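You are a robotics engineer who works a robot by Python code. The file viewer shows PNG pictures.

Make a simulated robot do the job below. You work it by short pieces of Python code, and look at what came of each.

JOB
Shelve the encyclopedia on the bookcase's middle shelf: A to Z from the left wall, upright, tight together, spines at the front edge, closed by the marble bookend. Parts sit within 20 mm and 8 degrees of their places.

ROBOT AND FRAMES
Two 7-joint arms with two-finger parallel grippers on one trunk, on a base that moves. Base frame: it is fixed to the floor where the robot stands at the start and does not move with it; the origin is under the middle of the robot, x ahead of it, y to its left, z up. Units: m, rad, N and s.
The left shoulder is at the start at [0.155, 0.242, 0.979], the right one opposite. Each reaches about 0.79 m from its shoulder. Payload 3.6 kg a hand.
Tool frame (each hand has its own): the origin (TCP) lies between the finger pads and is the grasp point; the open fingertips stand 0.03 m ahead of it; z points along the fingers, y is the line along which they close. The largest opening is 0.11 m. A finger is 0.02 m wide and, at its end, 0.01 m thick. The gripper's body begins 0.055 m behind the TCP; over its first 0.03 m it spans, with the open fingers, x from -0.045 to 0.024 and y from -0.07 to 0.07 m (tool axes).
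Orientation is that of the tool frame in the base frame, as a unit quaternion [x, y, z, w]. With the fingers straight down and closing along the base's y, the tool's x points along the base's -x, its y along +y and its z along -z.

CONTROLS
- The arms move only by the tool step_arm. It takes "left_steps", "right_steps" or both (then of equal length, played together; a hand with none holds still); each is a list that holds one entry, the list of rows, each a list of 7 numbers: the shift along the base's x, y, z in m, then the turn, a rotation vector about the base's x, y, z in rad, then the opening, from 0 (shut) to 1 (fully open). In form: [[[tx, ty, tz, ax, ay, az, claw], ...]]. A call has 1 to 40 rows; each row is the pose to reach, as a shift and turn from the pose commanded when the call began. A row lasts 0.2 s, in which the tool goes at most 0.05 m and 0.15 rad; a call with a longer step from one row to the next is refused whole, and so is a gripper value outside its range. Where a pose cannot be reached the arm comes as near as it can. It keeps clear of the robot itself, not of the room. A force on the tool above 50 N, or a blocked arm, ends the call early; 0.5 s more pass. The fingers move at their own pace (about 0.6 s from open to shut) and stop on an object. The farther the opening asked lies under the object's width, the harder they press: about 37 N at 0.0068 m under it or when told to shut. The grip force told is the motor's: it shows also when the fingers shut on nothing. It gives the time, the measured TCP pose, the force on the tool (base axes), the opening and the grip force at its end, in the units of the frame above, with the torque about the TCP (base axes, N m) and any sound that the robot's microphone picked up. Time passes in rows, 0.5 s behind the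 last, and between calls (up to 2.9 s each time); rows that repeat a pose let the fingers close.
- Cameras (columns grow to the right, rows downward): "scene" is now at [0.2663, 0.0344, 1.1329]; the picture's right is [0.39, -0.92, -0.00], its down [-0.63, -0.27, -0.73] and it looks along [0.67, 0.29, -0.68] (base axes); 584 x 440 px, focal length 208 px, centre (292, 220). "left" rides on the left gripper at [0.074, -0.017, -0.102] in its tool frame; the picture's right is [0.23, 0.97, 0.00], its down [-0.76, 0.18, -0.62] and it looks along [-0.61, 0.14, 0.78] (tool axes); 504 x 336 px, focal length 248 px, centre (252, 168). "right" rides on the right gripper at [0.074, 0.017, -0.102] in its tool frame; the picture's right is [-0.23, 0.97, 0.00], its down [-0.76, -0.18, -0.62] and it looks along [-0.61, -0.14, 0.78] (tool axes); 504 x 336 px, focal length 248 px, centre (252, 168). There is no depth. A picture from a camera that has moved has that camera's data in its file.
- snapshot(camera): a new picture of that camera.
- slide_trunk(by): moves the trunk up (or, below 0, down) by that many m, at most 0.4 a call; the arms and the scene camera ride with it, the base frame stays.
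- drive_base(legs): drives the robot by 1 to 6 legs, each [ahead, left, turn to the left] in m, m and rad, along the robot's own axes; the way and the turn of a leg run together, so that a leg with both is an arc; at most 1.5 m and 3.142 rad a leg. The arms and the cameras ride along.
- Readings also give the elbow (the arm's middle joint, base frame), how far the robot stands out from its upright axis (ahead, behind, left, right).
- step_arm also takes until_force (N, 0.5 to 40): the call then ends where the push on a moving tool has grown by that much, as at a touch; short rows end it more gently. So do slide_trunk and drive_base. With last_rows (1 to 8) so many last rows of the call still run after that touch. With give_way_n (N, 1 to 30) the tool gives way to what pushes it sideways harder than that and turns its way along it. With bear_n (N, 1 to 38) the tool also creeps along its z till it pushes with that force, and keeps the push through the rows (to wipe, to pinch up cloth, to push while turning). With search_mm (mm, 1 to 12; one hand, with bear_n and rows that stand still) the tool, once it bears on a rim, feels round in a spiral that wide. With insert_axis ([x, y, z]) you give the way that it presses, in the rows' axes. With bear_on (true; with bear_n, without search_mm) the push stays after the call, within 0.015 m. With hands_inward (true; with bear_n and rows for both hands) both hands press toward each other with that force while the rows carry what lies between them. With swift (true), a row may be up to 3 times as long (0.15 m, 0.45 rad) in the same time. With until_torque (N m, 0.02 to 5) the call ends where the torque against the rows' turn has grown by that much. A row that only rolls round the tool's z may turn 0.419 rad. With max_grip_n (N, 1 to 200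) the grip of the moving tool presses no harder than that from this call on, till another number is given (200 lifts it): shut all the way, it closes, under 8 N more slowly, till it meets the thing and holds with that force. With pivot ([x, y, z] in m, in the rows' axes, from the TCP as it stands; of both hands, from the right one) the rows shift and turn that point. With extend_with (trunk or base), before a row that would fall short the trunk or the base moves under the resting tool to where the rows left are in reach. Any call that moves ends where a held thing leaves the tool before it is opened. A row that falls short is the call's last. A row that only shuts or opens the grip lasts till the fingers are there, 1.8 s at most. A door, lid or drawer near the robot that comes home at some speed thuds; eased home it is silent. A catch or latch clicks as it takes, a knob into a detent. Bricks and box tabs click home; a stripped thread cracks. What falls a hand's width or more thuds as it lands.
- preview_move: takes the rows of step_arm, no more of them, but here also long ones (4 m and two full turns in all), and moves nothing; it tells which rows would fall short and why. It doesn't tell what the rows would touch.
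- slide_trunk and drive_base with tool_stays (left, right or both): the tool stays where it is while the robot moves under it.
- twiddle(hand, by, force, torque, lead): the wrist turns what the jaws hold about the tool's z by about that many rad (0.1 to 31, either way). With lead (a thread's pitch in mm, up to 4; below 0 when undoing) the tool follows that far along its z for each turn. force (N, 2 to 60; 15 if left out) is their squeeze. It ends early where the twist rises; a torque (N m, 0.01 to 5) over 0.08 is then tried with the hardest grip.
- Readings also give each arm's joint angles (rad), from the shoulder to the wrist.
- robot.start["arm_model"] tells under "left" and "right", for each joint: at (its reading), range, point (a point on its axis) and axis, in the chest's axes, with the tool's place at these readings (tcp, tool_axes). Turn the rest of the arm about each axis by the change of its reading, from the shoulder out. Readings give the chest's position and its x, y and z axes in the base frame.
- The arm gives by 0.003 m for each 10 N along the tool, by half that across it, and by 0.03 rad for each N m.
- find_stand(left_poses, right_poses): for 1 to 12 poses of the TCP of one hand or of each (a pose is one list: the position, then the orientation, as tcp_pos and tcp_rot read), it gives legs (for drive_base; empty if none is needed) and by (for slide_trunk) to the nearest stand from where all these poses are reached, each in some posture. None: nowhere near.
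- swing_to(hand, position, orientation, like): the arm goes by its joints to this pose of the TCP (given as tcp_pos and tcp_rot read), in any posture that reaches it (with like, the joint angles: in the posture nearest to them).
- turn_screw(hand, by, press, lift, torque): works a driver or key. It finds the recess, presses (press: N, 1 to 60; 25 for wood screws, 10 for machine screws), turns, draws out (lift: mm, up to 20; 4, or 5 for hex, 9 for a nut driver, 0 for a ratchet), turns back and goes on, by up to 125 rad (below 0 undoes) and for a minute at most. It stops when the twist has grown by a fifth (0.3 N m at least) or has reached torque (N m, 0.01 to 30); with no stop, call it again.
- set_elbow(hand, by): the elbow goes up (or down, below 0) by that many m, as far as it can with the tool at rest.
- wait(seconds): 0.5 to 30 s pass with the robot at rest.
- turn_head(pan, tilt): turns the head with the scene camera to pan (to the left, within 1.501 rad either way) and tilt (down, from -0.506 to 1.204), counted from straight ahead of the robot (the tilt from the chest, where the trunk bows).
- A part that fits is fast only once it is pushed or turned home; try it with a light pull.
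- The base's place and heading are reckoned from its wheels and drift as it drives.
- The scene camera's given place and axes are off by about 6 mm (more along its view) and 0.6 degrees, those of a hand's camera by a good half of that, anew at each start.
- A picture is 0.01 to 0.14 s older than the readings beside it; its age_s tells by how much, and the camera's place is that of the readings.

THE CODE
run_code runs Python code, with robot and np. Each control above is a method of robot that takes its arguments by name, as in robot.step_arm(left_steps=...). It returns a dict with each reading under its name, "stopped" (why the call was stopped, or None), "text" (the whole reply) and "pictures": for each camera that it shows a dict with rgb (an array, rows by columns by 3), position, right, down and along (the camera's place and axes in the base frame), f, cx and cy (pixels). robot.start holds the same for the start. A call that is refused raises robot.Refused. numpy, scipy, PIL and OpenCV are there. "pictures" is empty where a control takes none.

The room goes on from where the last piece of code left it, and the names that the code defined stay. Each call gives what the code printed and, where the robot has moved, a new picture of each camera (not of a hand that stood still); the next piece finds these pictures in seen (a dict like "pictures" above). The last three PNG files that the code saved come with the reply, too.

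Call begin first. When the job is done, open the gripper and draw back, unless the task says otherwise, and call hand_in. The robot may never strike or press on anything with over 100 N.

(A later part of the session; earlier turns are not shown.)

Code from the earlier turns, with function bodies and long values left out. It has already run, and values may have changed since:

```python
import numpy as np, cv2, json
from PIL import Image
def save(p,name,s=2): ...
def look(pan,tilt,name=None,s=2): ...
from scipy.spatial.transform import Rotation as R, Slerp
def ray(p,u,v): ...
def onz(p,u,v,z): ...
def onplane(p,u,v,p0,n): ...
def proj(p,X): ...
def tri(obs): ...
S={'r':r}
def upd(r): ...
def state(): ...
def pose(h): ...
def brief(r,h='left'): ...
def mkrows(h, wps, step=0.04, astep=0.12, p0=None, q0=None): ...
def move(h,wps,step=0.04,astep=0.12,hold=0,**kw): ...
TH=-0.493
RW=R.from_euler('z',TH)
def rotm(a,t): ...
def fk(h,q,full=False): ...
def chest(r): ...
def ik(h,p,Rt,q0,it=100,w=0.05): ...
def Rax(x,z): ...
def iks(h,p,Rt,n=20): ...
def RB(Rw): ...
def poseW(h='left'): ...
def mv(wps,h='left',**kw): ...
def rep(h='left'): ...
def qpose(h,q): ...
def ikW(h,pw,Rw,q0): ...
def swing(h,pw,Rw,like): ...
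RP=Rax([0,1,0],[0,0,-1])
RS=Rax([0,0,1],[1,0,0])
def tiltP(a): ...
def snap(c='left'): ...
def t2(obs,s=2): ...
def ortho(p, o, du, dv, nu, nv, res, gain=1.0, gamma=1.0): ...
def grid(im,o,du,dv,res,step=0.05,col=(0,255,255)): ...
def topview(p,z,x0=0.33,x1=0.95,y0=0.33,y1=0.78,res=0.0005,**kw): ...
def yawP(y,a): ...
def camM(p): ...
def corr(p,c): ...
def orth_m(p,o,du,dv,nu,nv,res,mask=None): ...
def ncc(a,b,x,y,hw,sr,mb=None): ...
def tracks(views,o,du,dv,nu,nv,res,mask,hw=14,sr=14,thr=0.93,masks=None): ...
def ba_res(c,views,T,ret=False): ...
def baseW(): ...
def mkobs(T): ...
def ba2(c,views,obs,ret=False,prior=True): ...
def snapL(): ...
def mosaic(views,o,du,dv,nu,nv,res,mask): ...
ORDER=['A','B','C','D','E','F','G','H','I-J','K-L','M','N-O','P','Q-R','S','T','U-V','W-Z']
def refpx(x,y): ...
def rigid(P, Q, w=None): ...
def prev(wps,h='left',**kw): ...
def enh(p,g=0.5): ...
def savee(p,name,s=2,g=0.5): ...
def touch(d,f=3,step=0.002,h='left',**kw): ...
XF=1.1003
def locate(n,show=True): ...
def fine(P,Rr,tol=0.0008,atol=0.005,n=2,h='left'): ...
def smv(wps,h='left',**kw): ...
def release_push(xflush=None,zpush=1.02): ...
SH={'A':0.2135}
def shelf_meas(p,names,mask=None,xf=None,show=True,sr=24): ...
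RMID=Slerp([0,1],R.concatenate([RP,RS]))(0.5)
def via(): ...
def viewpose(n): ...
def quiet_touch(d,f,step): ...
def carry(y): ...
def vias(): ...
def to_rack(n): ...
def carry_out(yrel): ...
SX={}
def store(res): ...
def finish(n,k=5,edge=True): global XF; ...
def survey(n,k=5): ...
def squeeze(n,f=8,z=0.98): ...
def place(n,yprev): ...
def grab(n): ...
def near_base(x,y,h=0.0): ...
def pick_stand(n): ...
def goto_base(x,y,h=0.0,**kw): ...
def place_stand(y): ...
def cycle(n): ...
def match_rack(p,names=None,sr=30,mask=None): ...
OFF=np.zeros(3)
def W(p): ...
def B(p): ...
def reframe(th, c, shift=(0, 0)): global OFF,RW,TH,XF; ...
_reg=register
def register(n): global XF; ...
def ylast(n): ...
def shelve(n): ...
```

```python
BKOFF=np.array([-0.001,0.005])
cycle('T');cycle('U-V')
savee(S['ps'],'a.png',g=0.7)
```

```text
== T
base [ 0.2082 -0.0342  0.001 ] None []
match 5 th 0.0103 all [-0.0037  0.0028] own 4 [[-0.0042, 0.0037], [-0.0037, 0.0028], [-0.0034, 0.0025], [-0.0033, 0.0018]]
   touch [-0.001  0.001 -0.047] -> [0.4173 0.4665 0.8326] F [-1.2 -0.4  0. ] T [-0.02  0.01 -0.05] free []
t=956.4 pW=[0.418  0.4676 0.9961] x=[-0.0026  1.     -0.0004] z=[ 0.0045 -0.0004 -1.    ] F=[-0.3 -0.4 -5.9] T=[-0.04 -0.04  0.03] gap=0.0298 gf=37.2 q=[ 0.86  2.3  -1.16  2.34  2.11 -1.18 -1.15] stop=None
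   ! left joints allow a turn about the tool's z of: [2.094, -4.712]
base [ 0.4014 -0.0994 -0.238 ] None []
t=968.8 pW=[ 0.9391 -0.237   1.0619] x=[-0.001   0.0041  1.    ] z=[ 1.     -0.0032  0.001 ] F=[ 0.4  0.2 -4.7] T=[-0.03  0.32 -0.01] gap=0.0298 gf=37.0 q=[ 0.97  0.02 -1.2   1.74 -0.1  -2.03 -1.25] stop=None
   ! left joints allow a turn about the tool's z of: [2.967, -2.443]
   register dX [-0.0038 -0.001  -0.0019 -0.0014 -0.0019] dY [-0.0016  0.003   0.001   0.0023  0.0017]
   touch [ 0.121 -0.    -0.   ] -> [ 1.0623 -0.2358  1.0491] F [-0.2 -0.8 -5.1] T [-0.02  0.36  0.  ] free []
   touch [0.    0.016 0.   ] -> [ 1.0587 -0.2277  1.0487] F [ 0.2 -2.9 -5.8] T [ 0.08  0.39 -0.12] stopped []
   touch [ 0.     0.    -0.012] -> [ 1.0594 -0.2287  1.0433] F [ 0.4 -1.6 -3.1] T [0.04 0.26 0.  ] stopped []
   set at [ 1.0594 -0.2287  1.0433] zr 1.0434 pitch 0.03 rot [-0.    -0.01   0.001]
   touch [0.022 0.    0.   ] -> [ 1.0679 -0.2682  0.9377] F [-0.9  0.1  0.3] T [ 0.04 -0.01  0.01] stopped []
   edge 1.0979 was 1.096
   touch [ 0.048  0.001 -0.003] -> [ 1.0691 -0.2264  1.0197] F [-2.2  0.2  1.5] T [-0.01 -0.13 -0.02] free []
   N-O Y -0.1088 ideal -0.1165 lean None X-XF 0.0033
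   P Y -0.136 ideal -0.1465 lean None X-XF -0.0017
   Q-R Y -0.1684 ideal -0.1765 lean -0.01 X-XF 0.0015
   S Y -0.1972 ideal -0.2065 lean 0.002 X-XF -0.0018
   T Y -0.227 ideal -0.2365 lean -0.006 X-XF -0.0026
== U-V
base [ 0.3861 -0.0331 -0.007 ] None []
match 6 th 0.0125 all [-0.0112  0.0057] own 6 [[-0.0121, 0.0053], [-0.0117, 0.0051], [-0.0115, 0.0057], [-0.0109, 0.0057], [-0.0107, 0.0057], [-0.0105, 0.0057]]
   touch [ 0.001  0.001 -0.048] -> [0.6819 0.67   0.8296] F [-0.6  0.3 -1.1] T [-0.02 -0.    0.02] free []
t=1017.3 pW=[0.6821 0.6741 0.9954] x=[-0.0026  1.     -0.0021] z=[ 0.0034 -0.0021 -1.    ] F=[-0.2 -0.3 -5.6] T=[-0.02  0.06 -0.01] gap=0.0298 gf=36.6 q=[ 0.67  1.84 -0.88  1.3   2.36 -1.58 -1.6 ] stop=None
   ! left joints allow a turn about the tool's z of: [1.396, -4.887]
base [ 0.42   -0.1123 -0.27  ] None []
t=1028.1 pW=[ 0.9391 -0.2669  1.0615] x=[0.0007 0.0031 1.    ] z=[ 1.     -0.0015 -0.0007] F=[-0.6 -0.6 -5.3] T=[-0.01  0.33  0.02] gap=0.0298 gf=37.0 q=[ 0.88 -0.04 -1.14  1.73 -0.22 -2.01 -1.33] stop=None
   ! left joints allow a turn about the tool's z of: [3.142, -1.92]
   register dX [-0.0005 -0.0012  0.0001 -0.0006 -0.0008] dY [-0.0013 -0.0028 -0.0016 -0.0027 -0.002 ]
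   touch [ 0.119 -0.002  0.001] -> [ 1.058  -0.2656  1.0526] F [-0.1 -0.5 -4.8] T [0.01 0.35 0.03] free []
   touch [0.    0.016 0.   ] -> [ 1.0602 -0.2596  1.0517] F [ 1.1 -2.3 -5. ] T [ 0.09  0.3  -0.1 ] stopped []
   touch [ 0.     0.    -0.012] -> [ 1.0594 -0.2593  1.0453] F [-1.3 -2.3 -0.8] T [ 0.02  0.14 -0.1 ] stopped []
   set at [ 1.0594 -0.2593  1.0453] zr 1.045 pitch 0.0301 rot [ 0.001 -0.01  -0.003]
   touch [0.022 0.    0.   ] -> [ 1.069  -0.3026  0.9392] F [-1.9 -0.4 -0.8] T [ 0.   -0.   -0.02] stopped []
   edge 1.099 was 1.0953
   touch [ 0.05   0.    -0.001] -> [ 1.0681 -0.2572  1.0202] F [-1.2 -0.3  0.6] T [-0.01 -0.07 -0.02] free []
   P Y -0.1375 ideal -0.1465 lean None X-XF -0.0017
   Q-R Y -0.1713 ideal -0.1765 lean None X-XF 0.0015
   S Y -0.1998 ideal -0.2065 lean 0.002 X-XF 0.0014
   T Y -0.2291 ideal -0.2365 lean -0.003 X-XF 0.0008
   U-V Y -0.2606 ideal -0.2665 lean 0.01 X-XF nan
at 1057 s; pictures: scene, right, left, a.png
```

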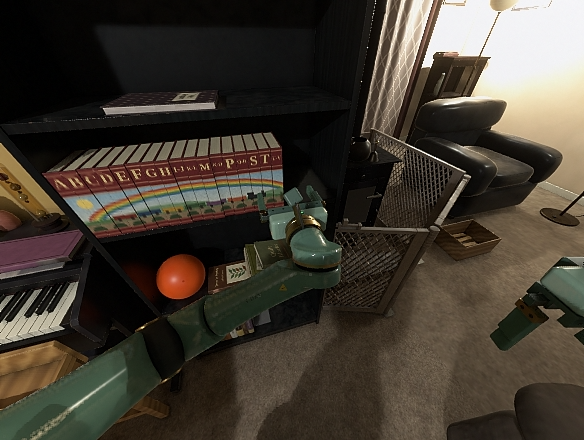

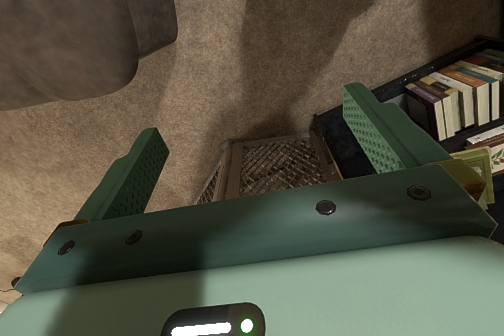

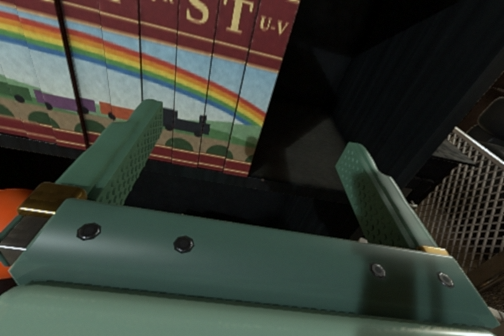

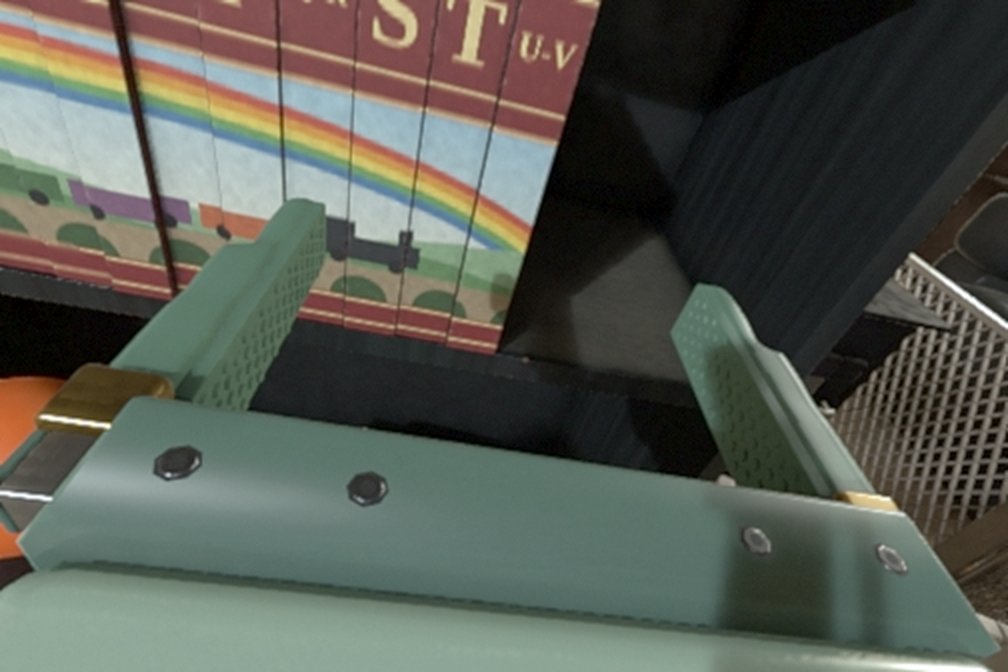

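```python
reframe(0.011,[0.69,0.665],(-0.010,0.004));BKOFF=np.array([-0.001,0.001])
cycle('W-Z')
savee(S['ps'],'a.png',g=0.7)
```

```text
reframed: XF 1.0988 {'S': -0.2083, 'T': -0.2377, 'U-V': -0.2692}
== W-Z
base [ 0.3143 -0.028   0.005 ] None []
match 2 th -0.0002 all [0.0013 0.003 ] own 2 [[0.0014, 0.0031], [0.0013, 0.0028]]
   touch [-0.001 -0.001 -0.05 ] -> [0.5303 0.4673 0.8317] F [ 0.5 -0.2 -0.5] T [0.03 0.01 0.03] free []
t=1074.1 pW=[0.5305 0.4712 0.9954] x=[0.0039 1.     0.0004] z=[-0.0045  0.0004 -1.    ] F=[-0.9  0.9 -5. ] T=[ 0.03 -0.03  0.02] gap=0.0296 gf=37.0 q=[ 0.86  2.25 -1.12  2.31  2.12 -1.23 -1.11] stop=None
   ! left joints allow a turn about the tool's z of: [2.094, -4.712]
base [ 0.4149 -0.1259 -0.319 ] None []
t=1086.3 pW=[ 0.9379 -0.3068  1.0595] x=[-0.  0.  1.] z=[ 1.     -0.0039  0.    ] F=[-0.6 -0.2 -5.6] T=[ 0.03  0.35 -0.03] gap=0.0296 gf=37.4 q=[ 0.95 -0.03 -1.18  1.68 -0.13 -2.09 -1.23] stop=None
   ! left joints allow a turn about the tool's z of: [3.142, -2.269]
   register dX [ 0.0028  0.0034 -0.0003 -0.001 ] dY [0.0014 0.0041 0.0022 0.0015 0.002 ]
   touch [ 0.119 -0.001  0.001] -> [ 1.0598 -0.3041  1.0524] F [-0.7  0.7 -6. ] T [0.01 0.36 0.01] free []
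   touch [0.    0.016 0.   ] -> [ 1.0594 -0.2962  1.0472] F [-0.2 -1.1 -4.8] T [ 0.07  0.28 -0.27] stopped []
   touch [ 0.     0.    -0.012] -> [ 1.0592 -0.2959  1.0448] F [ 1.1 -1.  -3. ] T [ 0.06  0.22 -0.16] stopped []
   set at [ 1.0592 -0.2959  1.0448] zr 1.0436 pitch 0.0287 rot [-0.    -0.006 -0.005]
   touch [0.022 0.    0.   ] -> [ 1.0679 -0.3363  0.9404] F [-2.5  0.7 -1.3] T [-0.03  0.07  0.  ] stopped []
   edge 1.0979 was 1.0965
   touch [ 0.049 -0.     0.002] -> [ 1.0685 -0.3001  1.0252] F [-1.8  0.5  1.5] T [0.03 0.04 0.01] free []
   Q-R Y -0.1796 ideal -0.1765 lean None X-XF 0.0015
   S Y -0.2074 ideal -0.2065 lean None X-XF 0.0014
   T Y -0.2368 ideal -0.2365 lean -0.001 X-XF 0.0005
   U-V Y -0.2676 ideal -0.2665 lean 0.004 X-XF 0.0003
   W-Z Y -0.2989 ideal -0.2965 lean 0.006 X-XF nan
at 1114 s; pictures: scene, right, left, a.png
```

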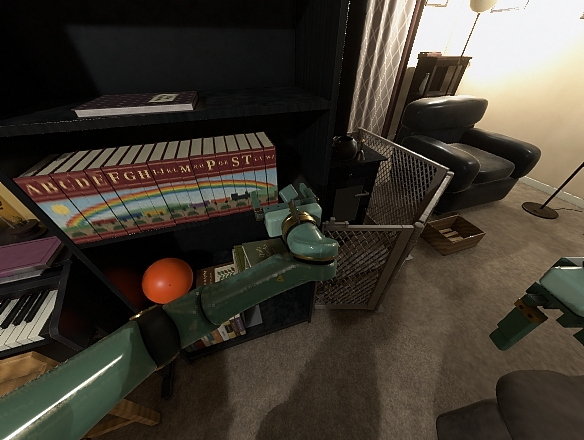

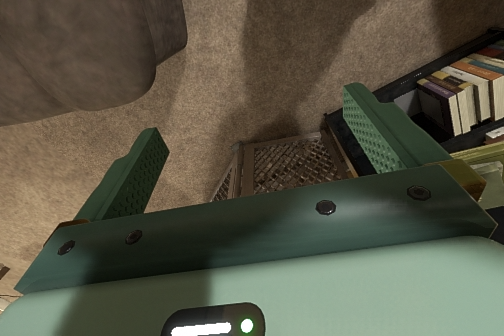

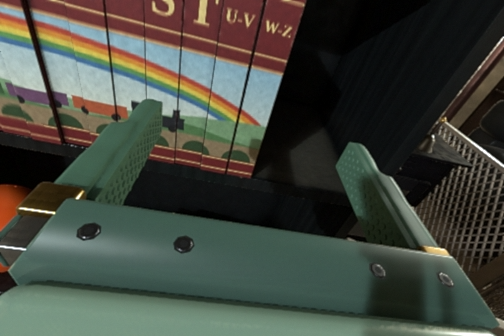

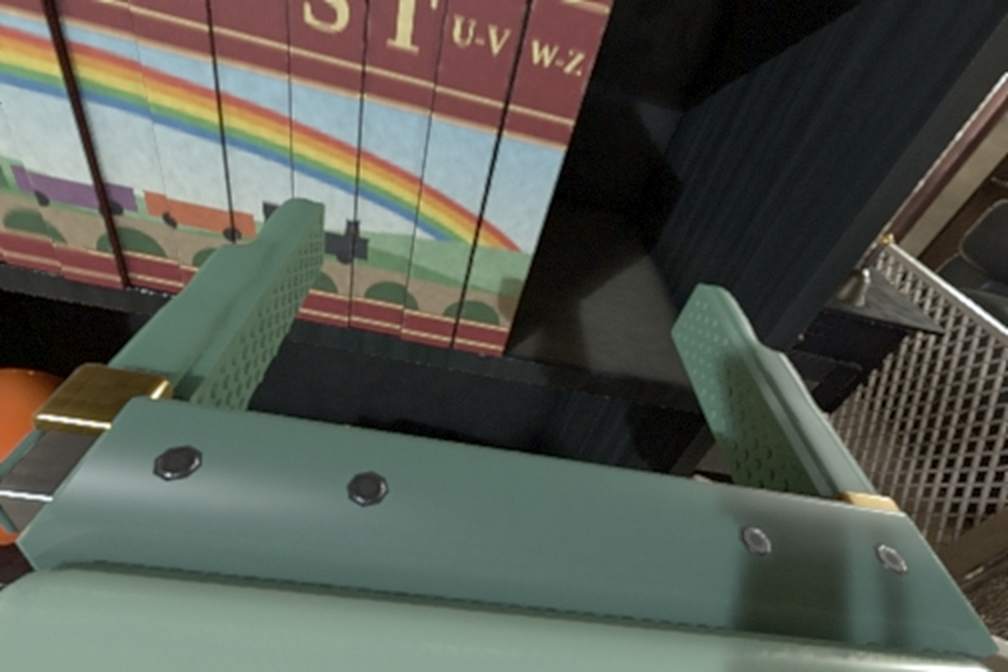

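```python
squeeze('W-Z',f=12)
pz=S['ps']
savee(pz,'b.png',g=0.45)
near_base(0.39,-0.03)
v1,v2,o=vias()
smv([(np.array([0.94,0.12,1.07])+o,RS,1.0)])
smv([(v2,RMID,1.0),(v1,RP,1.0),([0.75,0.64,1.0],tiltP(0.3),1.0)],step=0.045,astep=0.14,hold=2)
goto_base(0.53,-0.02)
BV=[]
for P,Rr in (([0.80,0.68,0.97],tiltP(0.3)),([0.87,0.69,0.96],tiltP(0.3)),([0.93,0.66,0.98],tiltP(0.35)),([0.86,0.70,0.93],tiltP(0.05))):
    try:
        smv([(P,Rr,1.0)],hold=2);state();rep();BV.append(snapL())
    except RuntimeError as e: print(e)
Image.fromarray(np.vstack([np.hstack([cv2.resize(BV[min(2*j+i,len(BV)-1)]['rgb'][:220,100:450],None,fx=2,fy=2,interpolation=cv2.INTER_CUBIC) for i in range(2)]) for j in range(2)])).save('a.png')
```

```text
touch [ 0.089  0.    -0.001] -> [ 1.1389 -0.3317  0.9829] F [0.3 0.6 0. ] T [-0.01 -0.04  0.01] free []
   touch [0.    0.022 0.   ] -> [ 1.1377 -0.3251  0.9827] F [ 2.1 -5.1 -0.8] T [-0.03  0.04  0.03] stopped []
   Q-R Y -0.1774 ideal -0.1765 lean None X-XF 0.0015
   S Y -0.2048 ideal -0.2065 lean None X-XF 0.0014
   T Y -0.2348 ideal -0.2365 lean -0.001 X-XF 0.0001
   U-V Y -0.2655 ideal -0.2665 lean 0.007 X-XF 0.0003
   W-Z Y -0.2952 ideal -0.2965 lean 0.006 X-XF nan
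base [ 0.3853 -0.0367  0.022 ] None []
base [ 0.528 -0.02  -0.001] None []
t=1139.7 pW=[0.7989 0.6795 0.97  ] x=[0.0017 0.9567 0.2912] z=[ 0.0021  0.2912 -0.9567] F=[0.4 0.2 0.3] T=[-0.01  0.02 -0.04] gap=0.1098 gf=0.0 q=[ 0.57  2.   -1.03  1.65  1.94 -1.11 -1.42] stop=None
t=1141.4 pW=[0.8701 0.6926 0.9593] x=[0.0015 0.9549 0.297 ] z=[ 0.0035  0.297  -0.9549] F=[0.3 0.1 0.3] T=[-0.03  0.04  0.  ] gap=0.1098 gf=0.1 q=[ 0.48  1.74 -0.7   1.42  1.87 -1.39 -1.34] stop=None
t=1142.9 pW=[0.9267 0.6597 0.981 ] x=[-0.0044  0.9393  0.3431] z=[-0.0033  0.3431 -0.9393] F=[-1.2 -0.3 -0.3] T=[-0.01  0.02 -0.01] gap=0.1098 gf=0.1 q=[ 0.59  1.46 -0.42  1.41  1.72 -1.88 -1.08] stop=None
t=1144.6 pW=[0.8611 0.6998 0.9317] x=[-0.0016  0.9987  0.0511] z=[ 0.0007  0.0511 -0.9987] F=[ 0.1 -0.3 -0.5] T=[ 0.05  0.01 -0.01] gap=0.1098 gf=0.1 q=[ 0.38  1.62 -0.55  1.13  2.15 -1.52 -1.59] stop=None
at 1145 s; pictures: scene, right, left, b.png, a.png
```

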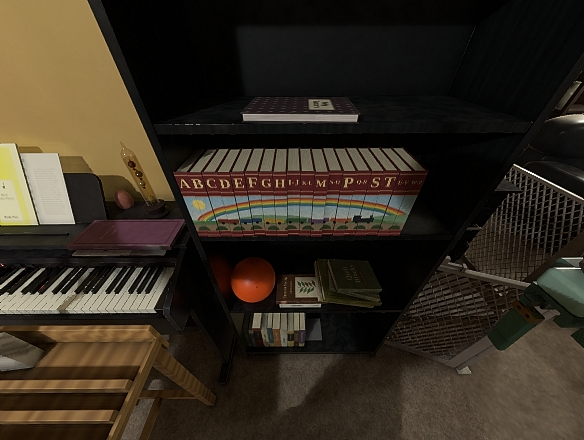

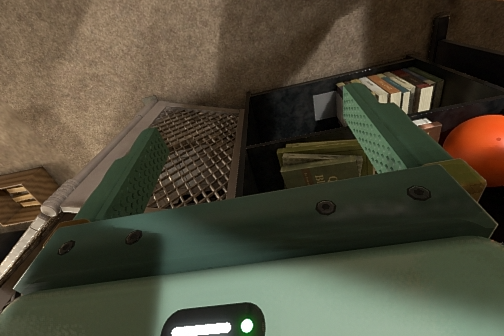

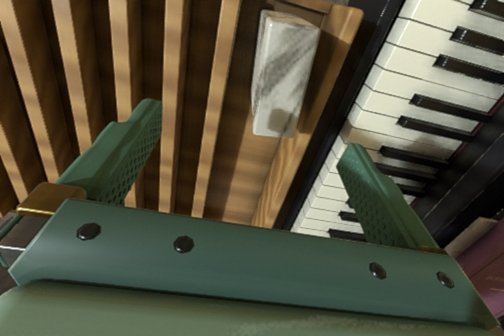

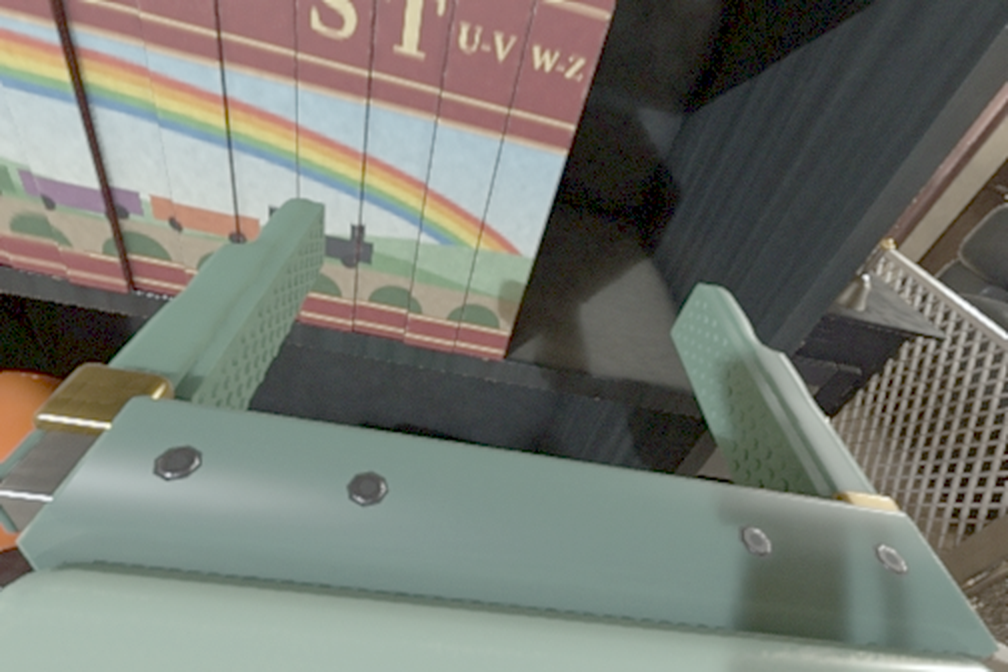

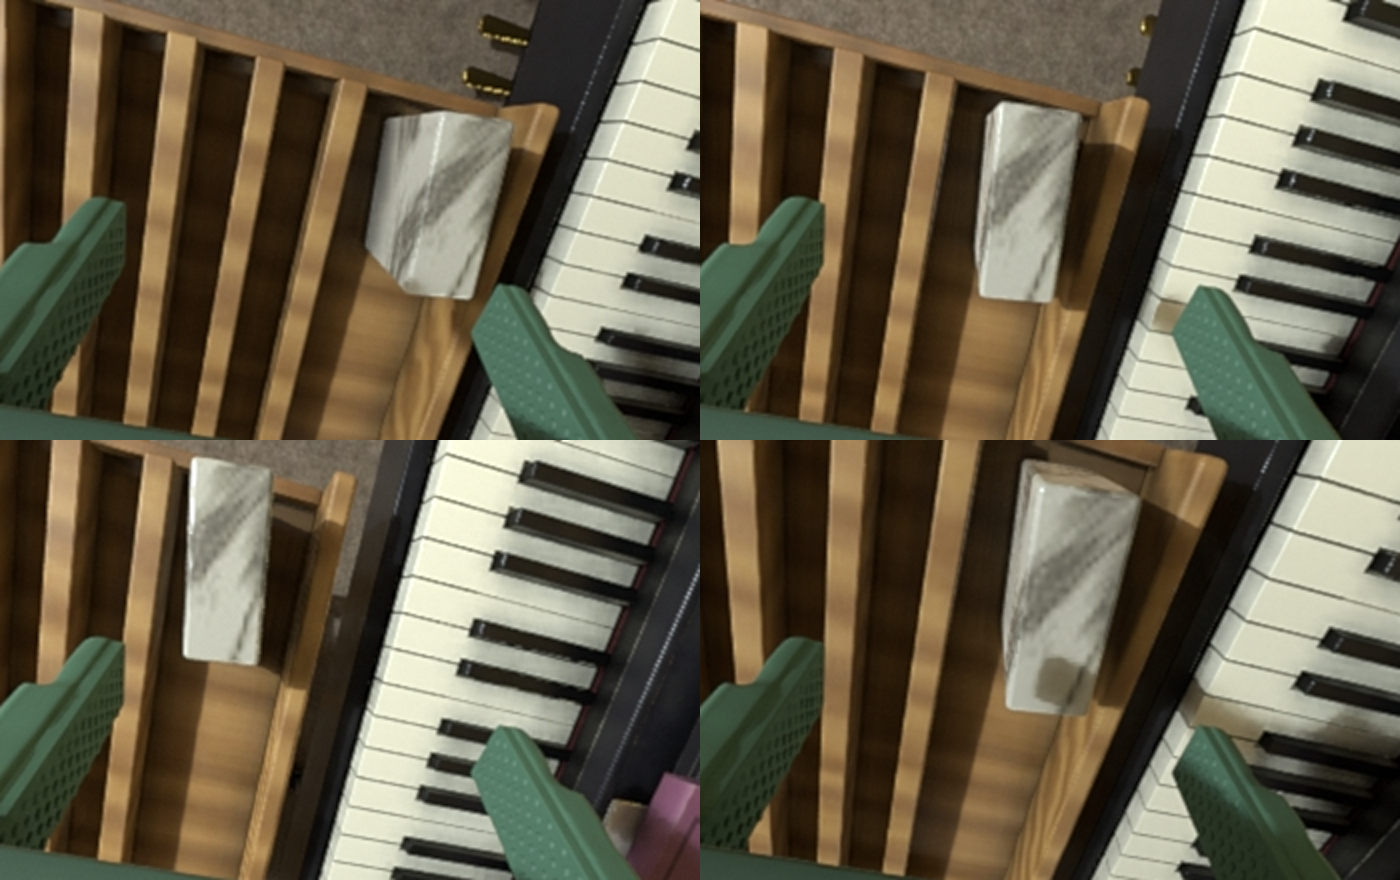

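```python
def cv_(k,x,y): return (BV[k],((x%700)/2+100)*2,((y%440)/2)*2)
cs={}
for nm,pts in dict(TL=[(442,111),(999,101),(191,457),(1039,480)],TR=[(514,119),(1081,110),(273,466),(1141,496)],BR=[(473,299),(1052,303),(260,666),(1087,717)],BL=[(403,294),(979,298),(183,659),(1005,710)]).items():
    print(nm,end=' ');cs[nm]=t2([cv_(k,*pts[k]) for k in range(4)])
print('bottom TL',end=' ');t2([cv_(0,385,118),cv_(3,1021,461)])
print('bottom BL',end=' ');t2([cv_(0,365,247),cv_(1,975,258)])
cen=np.mean(list(cs.values()),0);dl=(cs['TL']+cs['TR']-cs['BL']-cs['BR'])/2;dw=(cs['TR']+cs['BR']-cs['TL']-cs['BL'])/2
print(cen,dl,np.linalg.norm(dl),dw,np.linalg.norm(dw),np.arctan2(-dl[0],dl[1]))
ims=[]
for p in BV:
    o=[0.80,0.79,cen[2]];ims.append(grid(ortho(p,o,[1,0,0],[0,-1,0],320,360,0.0005),o,[1,0,0],[0,-1,0],0.0005))
Image.fromarray(np.hstack(ims)).save('a.png')
print('right wall',W(onplane(pz,705/2,415/2,B([XF,0,0]),RW.apply([1,0,0]))),W(onplane(pz,990/2,20/2,B([XF,0,0]),RW.apply([1,0,0]))))
```

```text
TL [0.8585 0.7546 0.8219] [array([-1.3,  0.3]), array([0.4, 0.7]), array([ 0.3, -2. ]), array([0.4, 1.1])]
TR [0.8971 0.7595 0.8214] [array([-0.5,  0.4]), array([0.1, 0.7]), array([ 0. , -0.9]), array([ 0.4, -0.5])]
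BR [0.9091 0.6643 0.821 ] [array([-1.1,  0.5]), array([1.1, 0.2]), array([-0.4, -0.9]), array([0.4, 0.2])]
BL [0.8686 0.6592 0.8211] [array([-0.4,  0.5]), array([0.2, 0.2]), array([ 0.2, -0.8]), array([-0., -0.])]
bottom TL [0.8569 0.754  0.7113] [array([0. , 0.1]), array([-0.1, -0.2])]
bottom BL [0.8685 0.6597 0.7113] [array([0.1, 2.3]), array([-0.2, -2.4])]
[0.8833 0.7094 0.8214] [-0.0111  0.0953  0.0006] 0.09594837905866536 [ 0.0396  0.0051 -0.0003] 0.03987844628253874 0.1155612528727564
right wall [ 1.0979 -0.4535  0.9363] [ 1.0979 -0.453   1.1673]
at 1145 s; pictures: a.png
```

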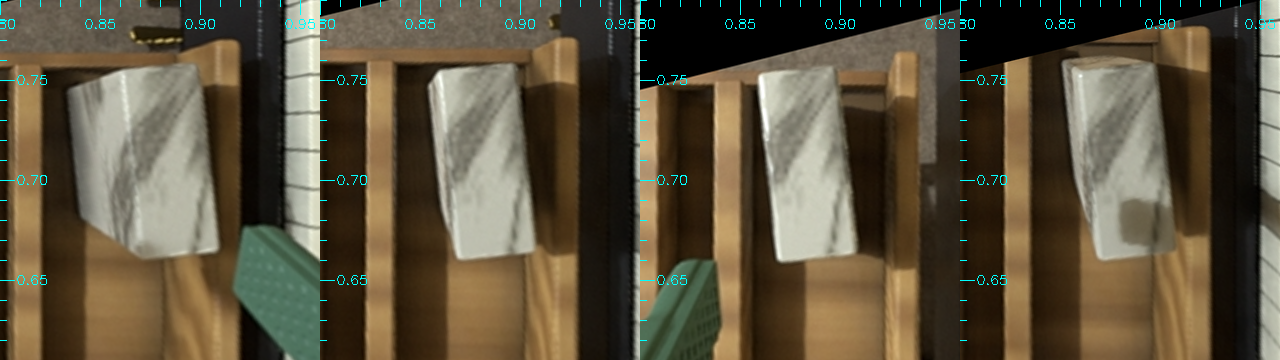

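```python
print('board corner',end=' ');t2([cv_(0,556,106),cv_(1,1146,100),cv_(2,352,475),cv_(3,1225,459)])
print('black key end',end=' ');t2([cv_(1,1233,290),cv_(2,458,673)])
print('black key end',end=' ');t2([cv_(0,595,341),cv_(1,1233,290)])
for z in (0.72,0.76,0.80): print(z,'piano front',W(onz(BV[2],(350/2+100),((600-440)/2),z)))
YAW=0.118;u_=np.array([-np.sin(YAW),np.cos(YAW),0])
AL=np.radians(62)
RBp=R.from_euler('z',YAW)*tiltP(AL)
GPt=cen+u_*(-0.048+0.036)+[0,0,-0.019];zt=RBp.as_matrix()[:,2]
print(GPt,zt)
prev([(GPt+[0,0,0.14],RBp,None),(GPt,RBp,None),(GPt+[0,0,0.17],RBp,None)])
```

```text
board corner [0.9423 0.7784 0.7715] [array([-0.9,  0.5]), array([ 0.1, -0.1]), array([ 0.7, -1.2]), array([-0.3,  1.1])]
black key end [1.048  0.6806 0.7552] [array([ 0.3, -0.2]), array([-0.3,  0.3])]
black key end [0.9691 0.6826 0.8643] [array([ 15.5, -13. ]), array([-15.6,  14.7])]
0.72 piano front [0.9668 0.7125 0.72  ]
0.76 piano front [0.96   0.7106 0.76  ]
0.8 piano front [0.9533 0.7087 0.8   ]
[0.8847 0.6975 0.8024] [-0.1039  0.8768 -0.4695]
18 every row is in reach
at 1145 s; pictures: scene
```

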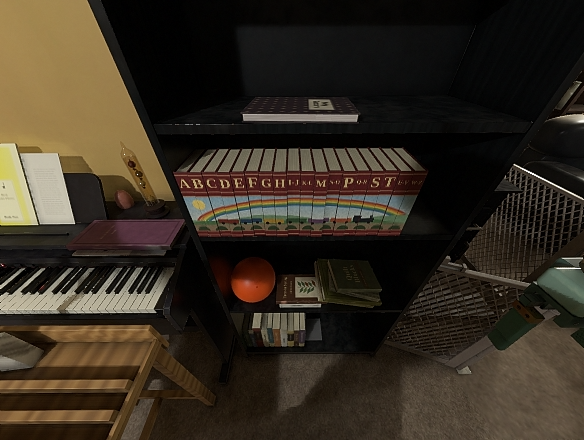

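```python
smv([(GPt+[0,0,0.14],RBp,0.062/0.11)],step=0.03,astep=0.1,hold=2);rep();print(W(S['r']['left_elbow']))
smv([(GPt+[0,0,0.06],RBp,None)],step=0.02,hold=2);fine(GPt+[0,0,0.055],RBp);rep()
p=snapL();save(p,'a.png');savee(snap('scene'),'b.png',g=0.7)
P,Q=pose('left')
for nm,c in cs.items(): print(nm,proj(p,B(c))*2)
```

```text
t=1147.2 pW=[0.8885 0.6971 0.9415] x=[-0.0543  0.4662  0.883 ] z=[-0.1028  0.877  -0.4693] F=[ 0.  -0.4 -0.3] T=[-0.03  0.04  0.01] gap=0.0628 gf=0.0 q=[ 0.35  1.44 -0.57  1.6   1.01 -1.94 -0.52] stop=None
   ! left joints allow a turn about the tool's z of: [2.443, -6.283]
[0.6379 0.5336 1.1332]
t=1149.9 pW=[0.8833 0.6969 0.8582] x=[-0.0539  0.4675  0.8824] z=[-0.1037  0.8762 -0.4706] F=[0.2 0.3 0.5] T=[-0.01 -0.01  0.  ] gap=0.0628 gf=0.1 q=[ 0.35  1.25 -0.64  1.42  0.8  -1.8  -0.53] stop=None
   ! left joints allow a turn about the tool's z of: [2.618, -5.411]
TL [468.0556 213.1838]
TR [570.0168 235.6401]
BR [555.7031 503.7373]
BL [418.3545 486.7209]
at 1150 s; pictures: scene, left, a.png, b.png
```

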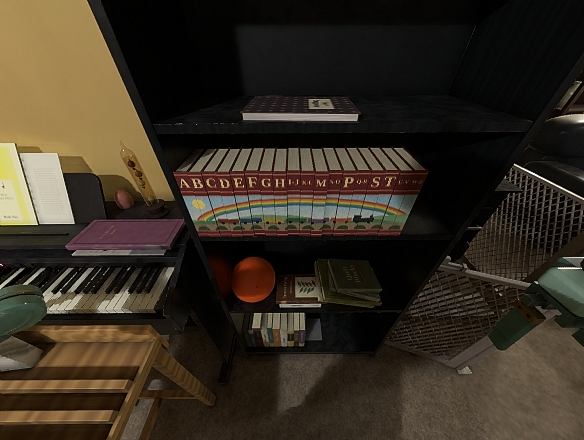

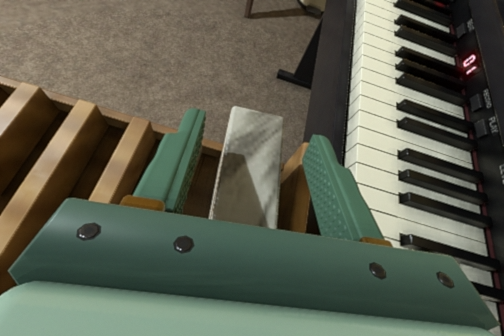

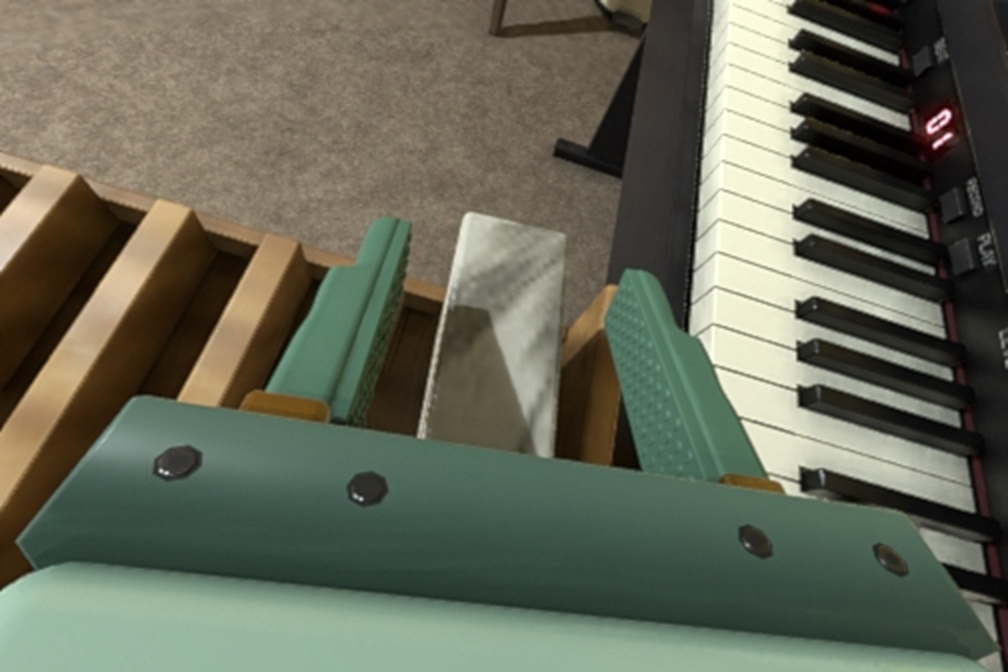

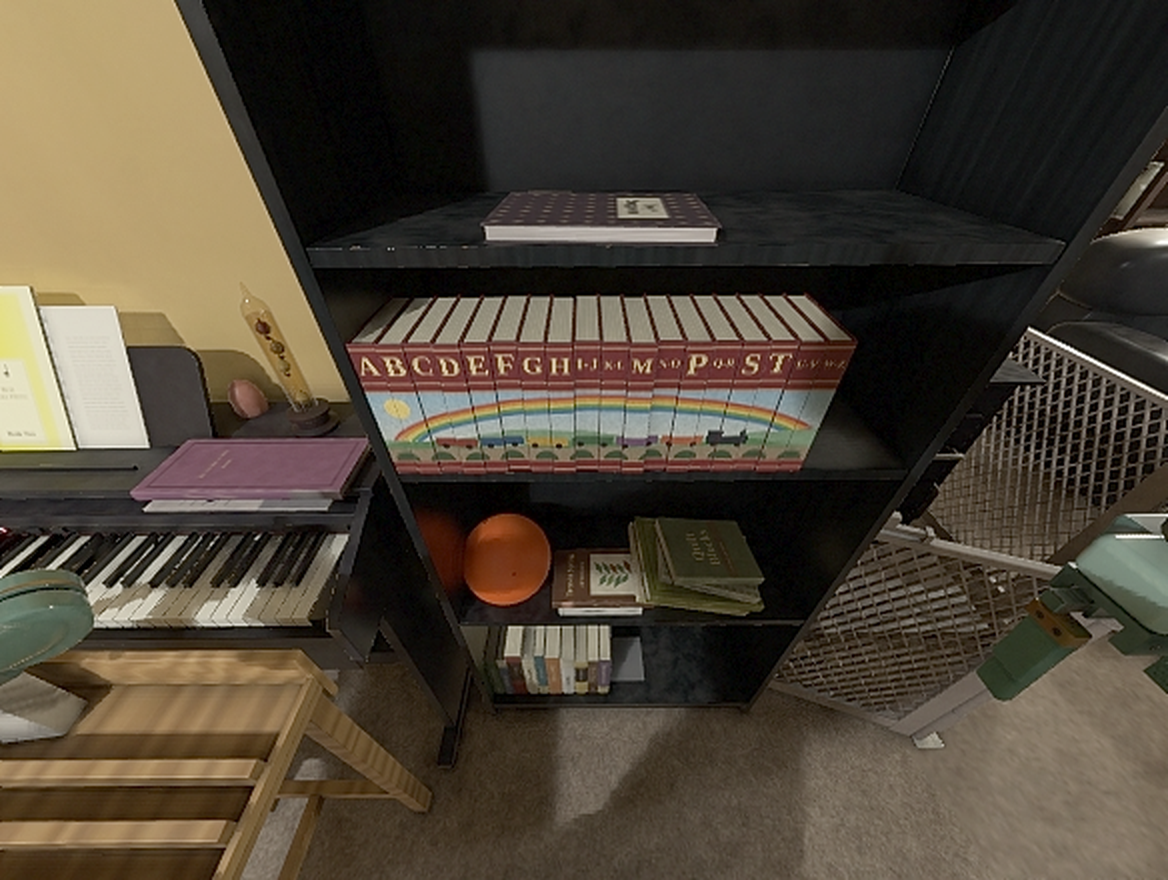

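```python
r=quiet_touch(GPt-poseW()[0],3,0.003);assert not r['stopped']
rep()
mv([(None,None,0.0)],hold=3);rep()
BG0=snapL();S['bgp']=poseW();p0=S['bgp'][0]
r=mv([(p0+[0,0,0.015],None,None)],step=0.003,until_force=25);rep()
robot.wait(seconds=1.5);state();rep()
BG1=snapL()
Image.fromarray(np.hstack([BG0['rgb'],BG1['rgb']])).resize((1512,504),Image.LANCZOS).save('a.png')
```

```text
touch [ 0.001  0.001 -0.056] -> [0.886  0.6957 0.8011] F [-0.5 -0.7  0. ] T [-0.    0.01  0.04] free []
t=1154.4 pW=[0.886  0.6957 0.8011] x=[-0.0539  0.4675  0.8824] z=[-0.1037  0.8762 -0.4706] F=[-0.5 -0.7  0. ] T=[-0.    0.01  0.04] gap=0.0628 gf=0.1 q=[ 0.39  1.11 -0.7   1.23  0.65 -1.68 -0.56] stop=None
   ! left joints allow a turn about the tool's z of: [2.618, -5.061]
t=1155.5 pW=[0.8862 0.6957 0.8016] x=[-0.0558  0.4665  0.8827] z=[-0.1036  0.8766 -0.4698] F=[-1.7  0.2  1.1] T=[-0.03  0.02 -0.22] gap=0.04 gf=36.9 q=[ 0.39  1.11 -0.7   1.23  0.65 -1.69 -0.56] stop=None
   ! left joints allow a turn about the tool's z of: [2.618, -5.061]
t=1157.2 pW=[0.8859 0.6986 0.8165] x=[-0.0586  0.464   0.8839] z=[-0.1094  0.8771 -0.4677] F=[  0.1   0.2 -11.7] T=[-0.14 -0.02 -0.01] gap=0.04 gf=36.9 q=[ 0.38  1.15 -0.68  1.28  0.69 -1.73 -0.55] stop=None
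   ! left joints allow a turn about the tool's z of: [2.618, -5.061]
t=1159.2 pW=[0.8858 0.6983 0.8162] x=[-0.0571  0.462   0.885 ] z=[-0.1107  0.8781 -0.4655] F=[  0.4  -0.9 -12.7] T=[-0.16 -0.04  0.01] gap=0.04 gf=36.5 q=[ 0.38  1.15 -0.68  1.28  0.69 -1.73 -0.55] stop=None
at 1159 s; pictures: scene, left, a.png
```

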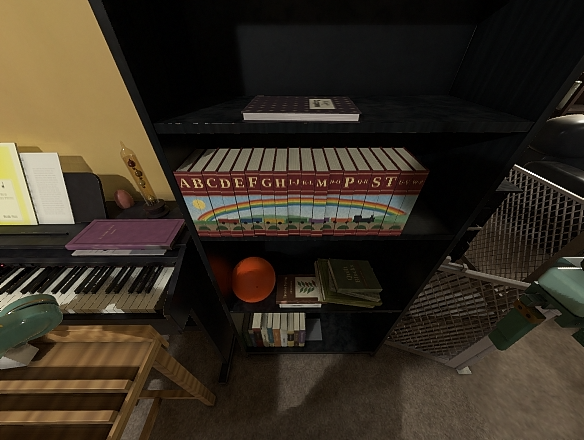

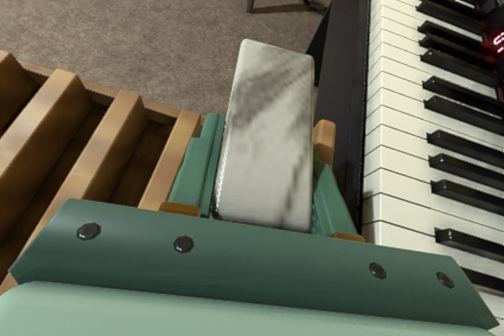

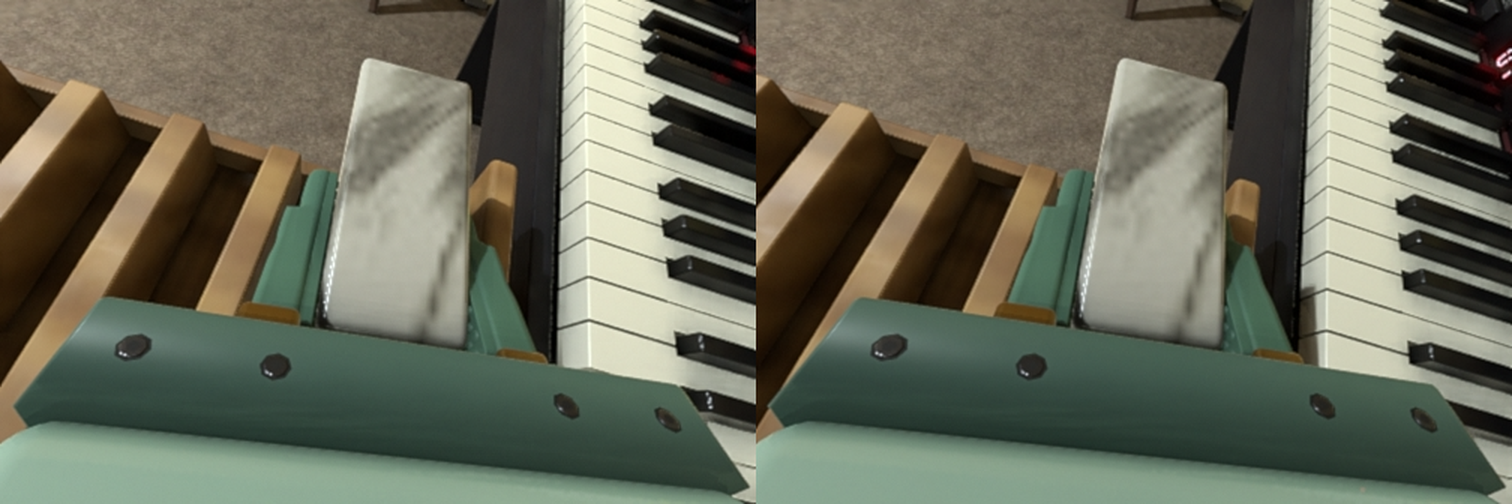

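```python
p0=poseW()[0]
smv([(np.r_[p0[:2],1.0],None,None)],step=0.012,hold=1);rep()
goto_base(0.39,-0.03);rep()
def RBy(y): return R.from_euler('z',y)*tiltP(AL)
RBs=RBy(-np.pi/2)
smv([([0.90,0.46,1.06],RBy(-0.7),None),([0.93,0.15,1.075],RBs,None),([0.92,-0.03,1.075],RBs,None)],step=0.025,astep=0.07,hold=1);rep();print(W(S['r']['left_elbow']))
BG2=snapL()
Image.fromarray(np.hstack([BG1['rgb'],BG2['rgb']])).resize((1512,504),Image.LANCZOS).save('a.png')
savee(snap('scene'),'b.png',g=0.7)
```

```text
t=1163.6 pW=[0.8857 0.6967 1.0007] x=[-0.0571  0.462   0.885 ] z=[-0.1107  0.8781 -0.4655] F=[ -0.2  -1.2 -12.6] T=[-0.15  0.02 -0.02] gap=0.04 gf=36.7 q=[ 0.34  1.57 -0.5   1.69  1.17 -2.02 -0.51] stop=None
   ! left joints allow a turn about the tool's z of: [2.443, -3.491]
base [ 0.3947 -0.028   0.004 ] None []
t=1165.2 pW=[0.7496 0.6872 1.0013] x=[-0.0585  0.4615  0.8852] z=[-0.1083  0.8786 -0.4651] F=[ -0.4  -0.8 -10.9] T=[-0.19  0.01 -0.01] gap=0.04 gf=37.1 q=[ 0.34  1.57 -0.5   1.69  1.17 -2.02 -0.51] stop=None
t=1173.0 pW=[ 0.9226 -0.0292  1.075 ] x=[0.471  0.0005 0.8821] z=[ 0.8821 -0.0008 -0.471 ] F=[ -0.4  -0.8 -11.7] T=[-0.02  0.18  0.01] gap=0.04 gf=36.9 q=[ 1.08  0.09 -1.04  1.99  0.77 -2.32 -1.26] stop=None
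   ! left joints allow a turn about the tool's z of: [2.443, -1.92]
[0.7278 0.216  1.0145]
at 1173 s; pictures: scene, right, left, a.png, b.png
```

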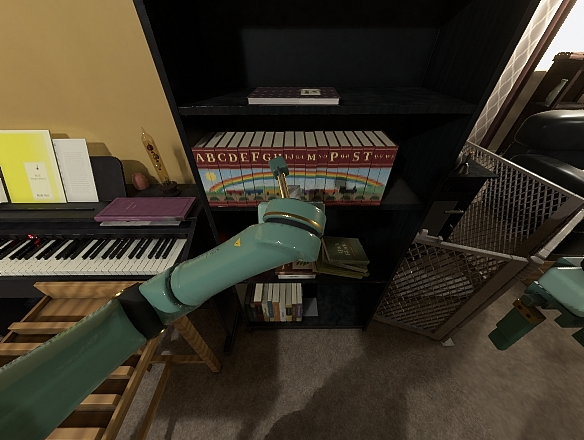

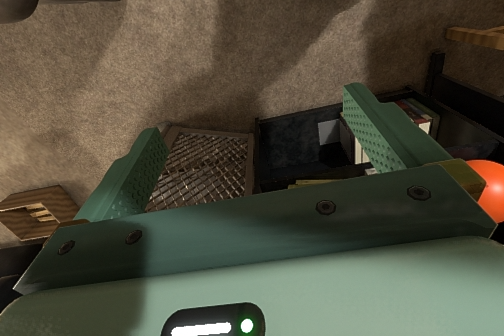

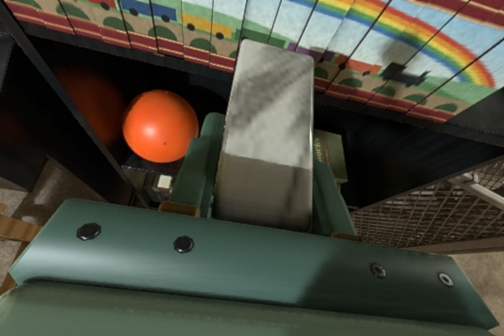

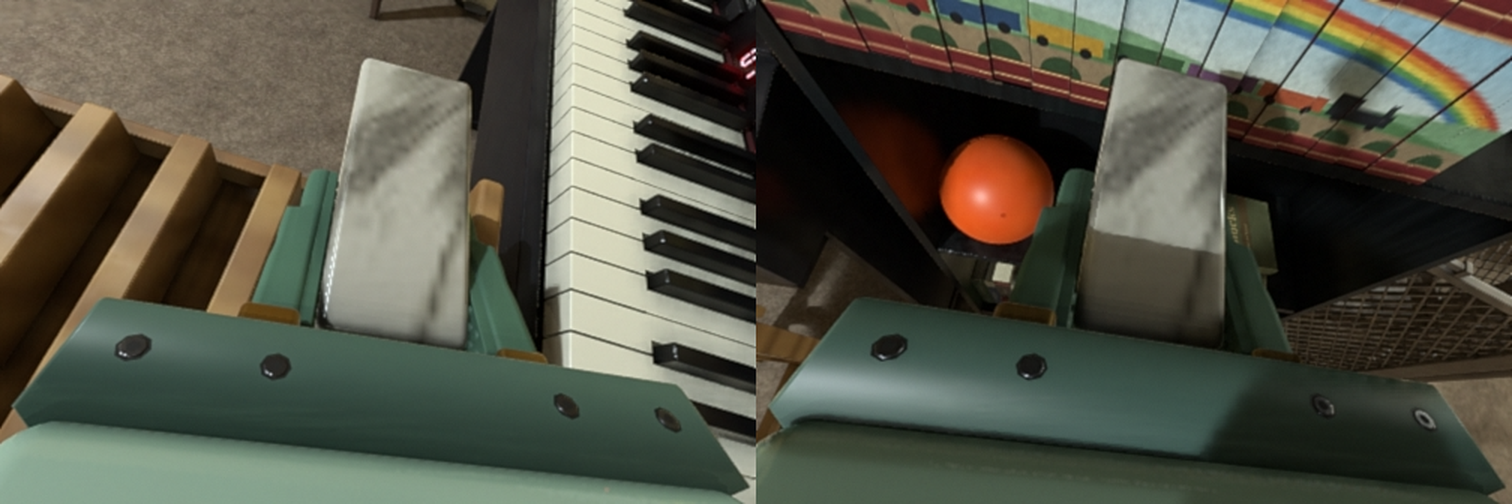

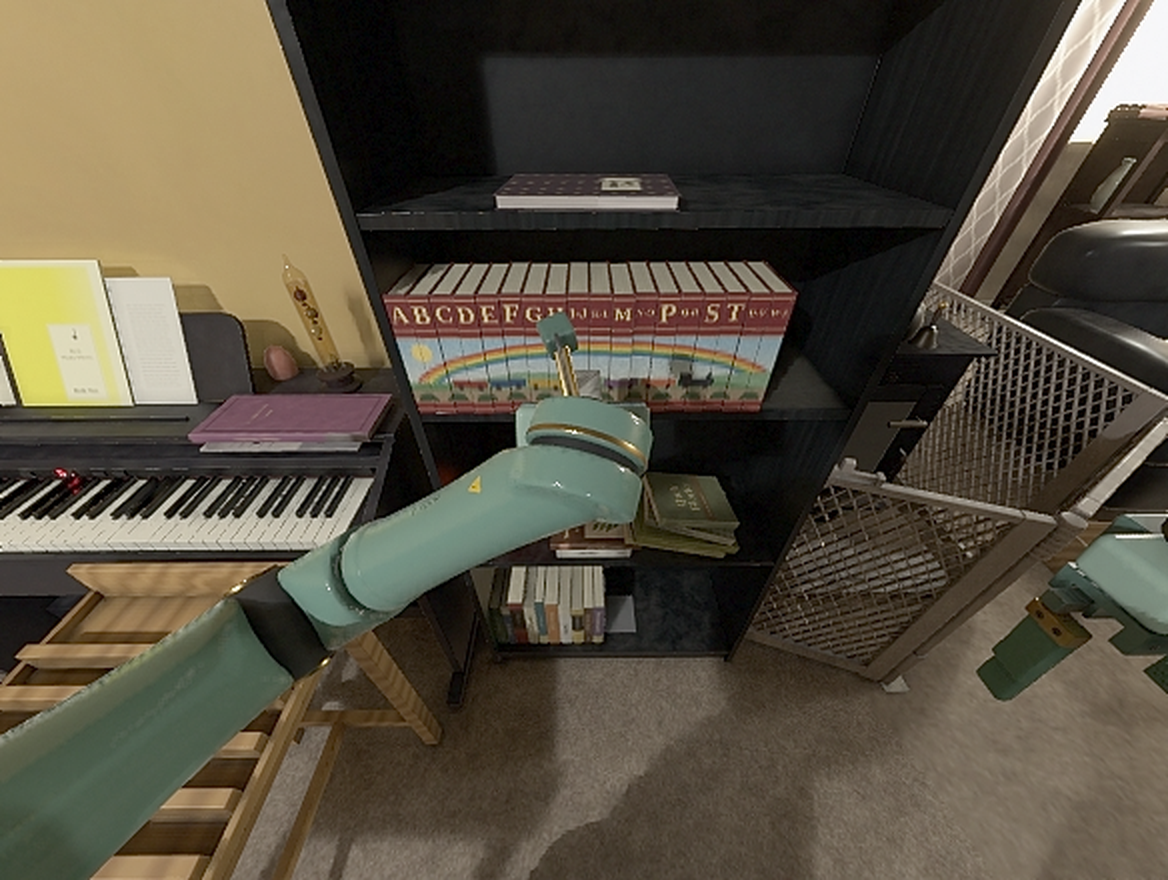

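```python
goto_base(0.47,-0.16,-0.38);rep()
yb=SH['W-Z']-0.015-0.024-0.02
prev([([0.99,yb,1.075],RBs,None),([XF+0.02,yb,1.06],RBs,None)])
smv([([0.99,yb,1.075],RBs,None)],step=0.02,astep=0.07,hold=2);rep()
p=snapL();savee(p,'a.png',g=0.6)
BM=np.zeros((336,504),np.uint8)
cv2.fillPoly(BM,[np.array([(0,0),(503,0),(503,240),(355,232),(318,150),(318,50),(240,36),(225,110),(205,112),(165,200),(65,196),(0,265)])],255)
res,im=shelf_meas(p,ORDER[-5:],mask=BM)
print({m:(round(SH[m],4),round(SX.get(m,0),4)) for m in ORDER[-5:]},XF)
```

```text
base [ 0.4702 -0.157  -0.376 ] None []
t=1175.3 pW=[ 0.9599 -0.3515  1.0745] x=[ 0.4396 -0.1723  0.8815] z=[ 0.8198 -0.324  -0.4721] F=[  0.1  -0.4 -11.9] T=[ 0.07  0.19 -0.04] gap=0.04 gf=36.5 q=[ 1.08  0.09 -1.04  1.99  0.77 -2.32 -1.26] stop=None
8 every row is in reach
t=1177.0 pW=[ 0.9898 -0.3549  1.0755] x=[0.4666 0.0023 0.8844] z=[ 0.8844 -0.0009 -0.4666] F=[  1.   -0.5 -12.2] T=[ 0.03  0.15 -0.03] gap=0.04 gf=37.1 q=[ 1.05 -0.12 -0.95  1.7   0.62 -2.56 -1.06] stop=None
   ! left joints allow a turn about the tool's z of: [2.618, -1.745]
  Q-R Y [-0.1765 -0.1765] dz [0.0025 0.0029] X(low) [1.1011 1.1012]
  S Y [-0.204  -0.2041 -0.2041] dz [-0.0009 -0.0009 -0.0008] X(low) [1.098  1.0981 1.0983]
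  T Y [-0.2341 -0.2342 -0.2342] dz [-0.0005 -0.0007 -0.0013] X(low) [1.0984 1.0983 1.0979]
  U-V Y [-0.2639 -0.2638 -0.2639] dz [-0.002  -0.0022 -0.0027] X(low) [1.0969 1.097  1.0969]
  W-Z Y [-0.2935 -0.2939] dz [-0.0021 -0.002 ] X(low) [1.0969 1.0974]
{'Q-R': (-0.1774, 0.0015), 'S': (-0.2048, 0.0014), 'T': (-0.2348, 0.0001), 'U-V': (-0.2655, 0.0003), 'W-Z': (-0.2952, 0)} 1.0979013687589205
at 1177 s; pictures: scene, right, left, a.png
```

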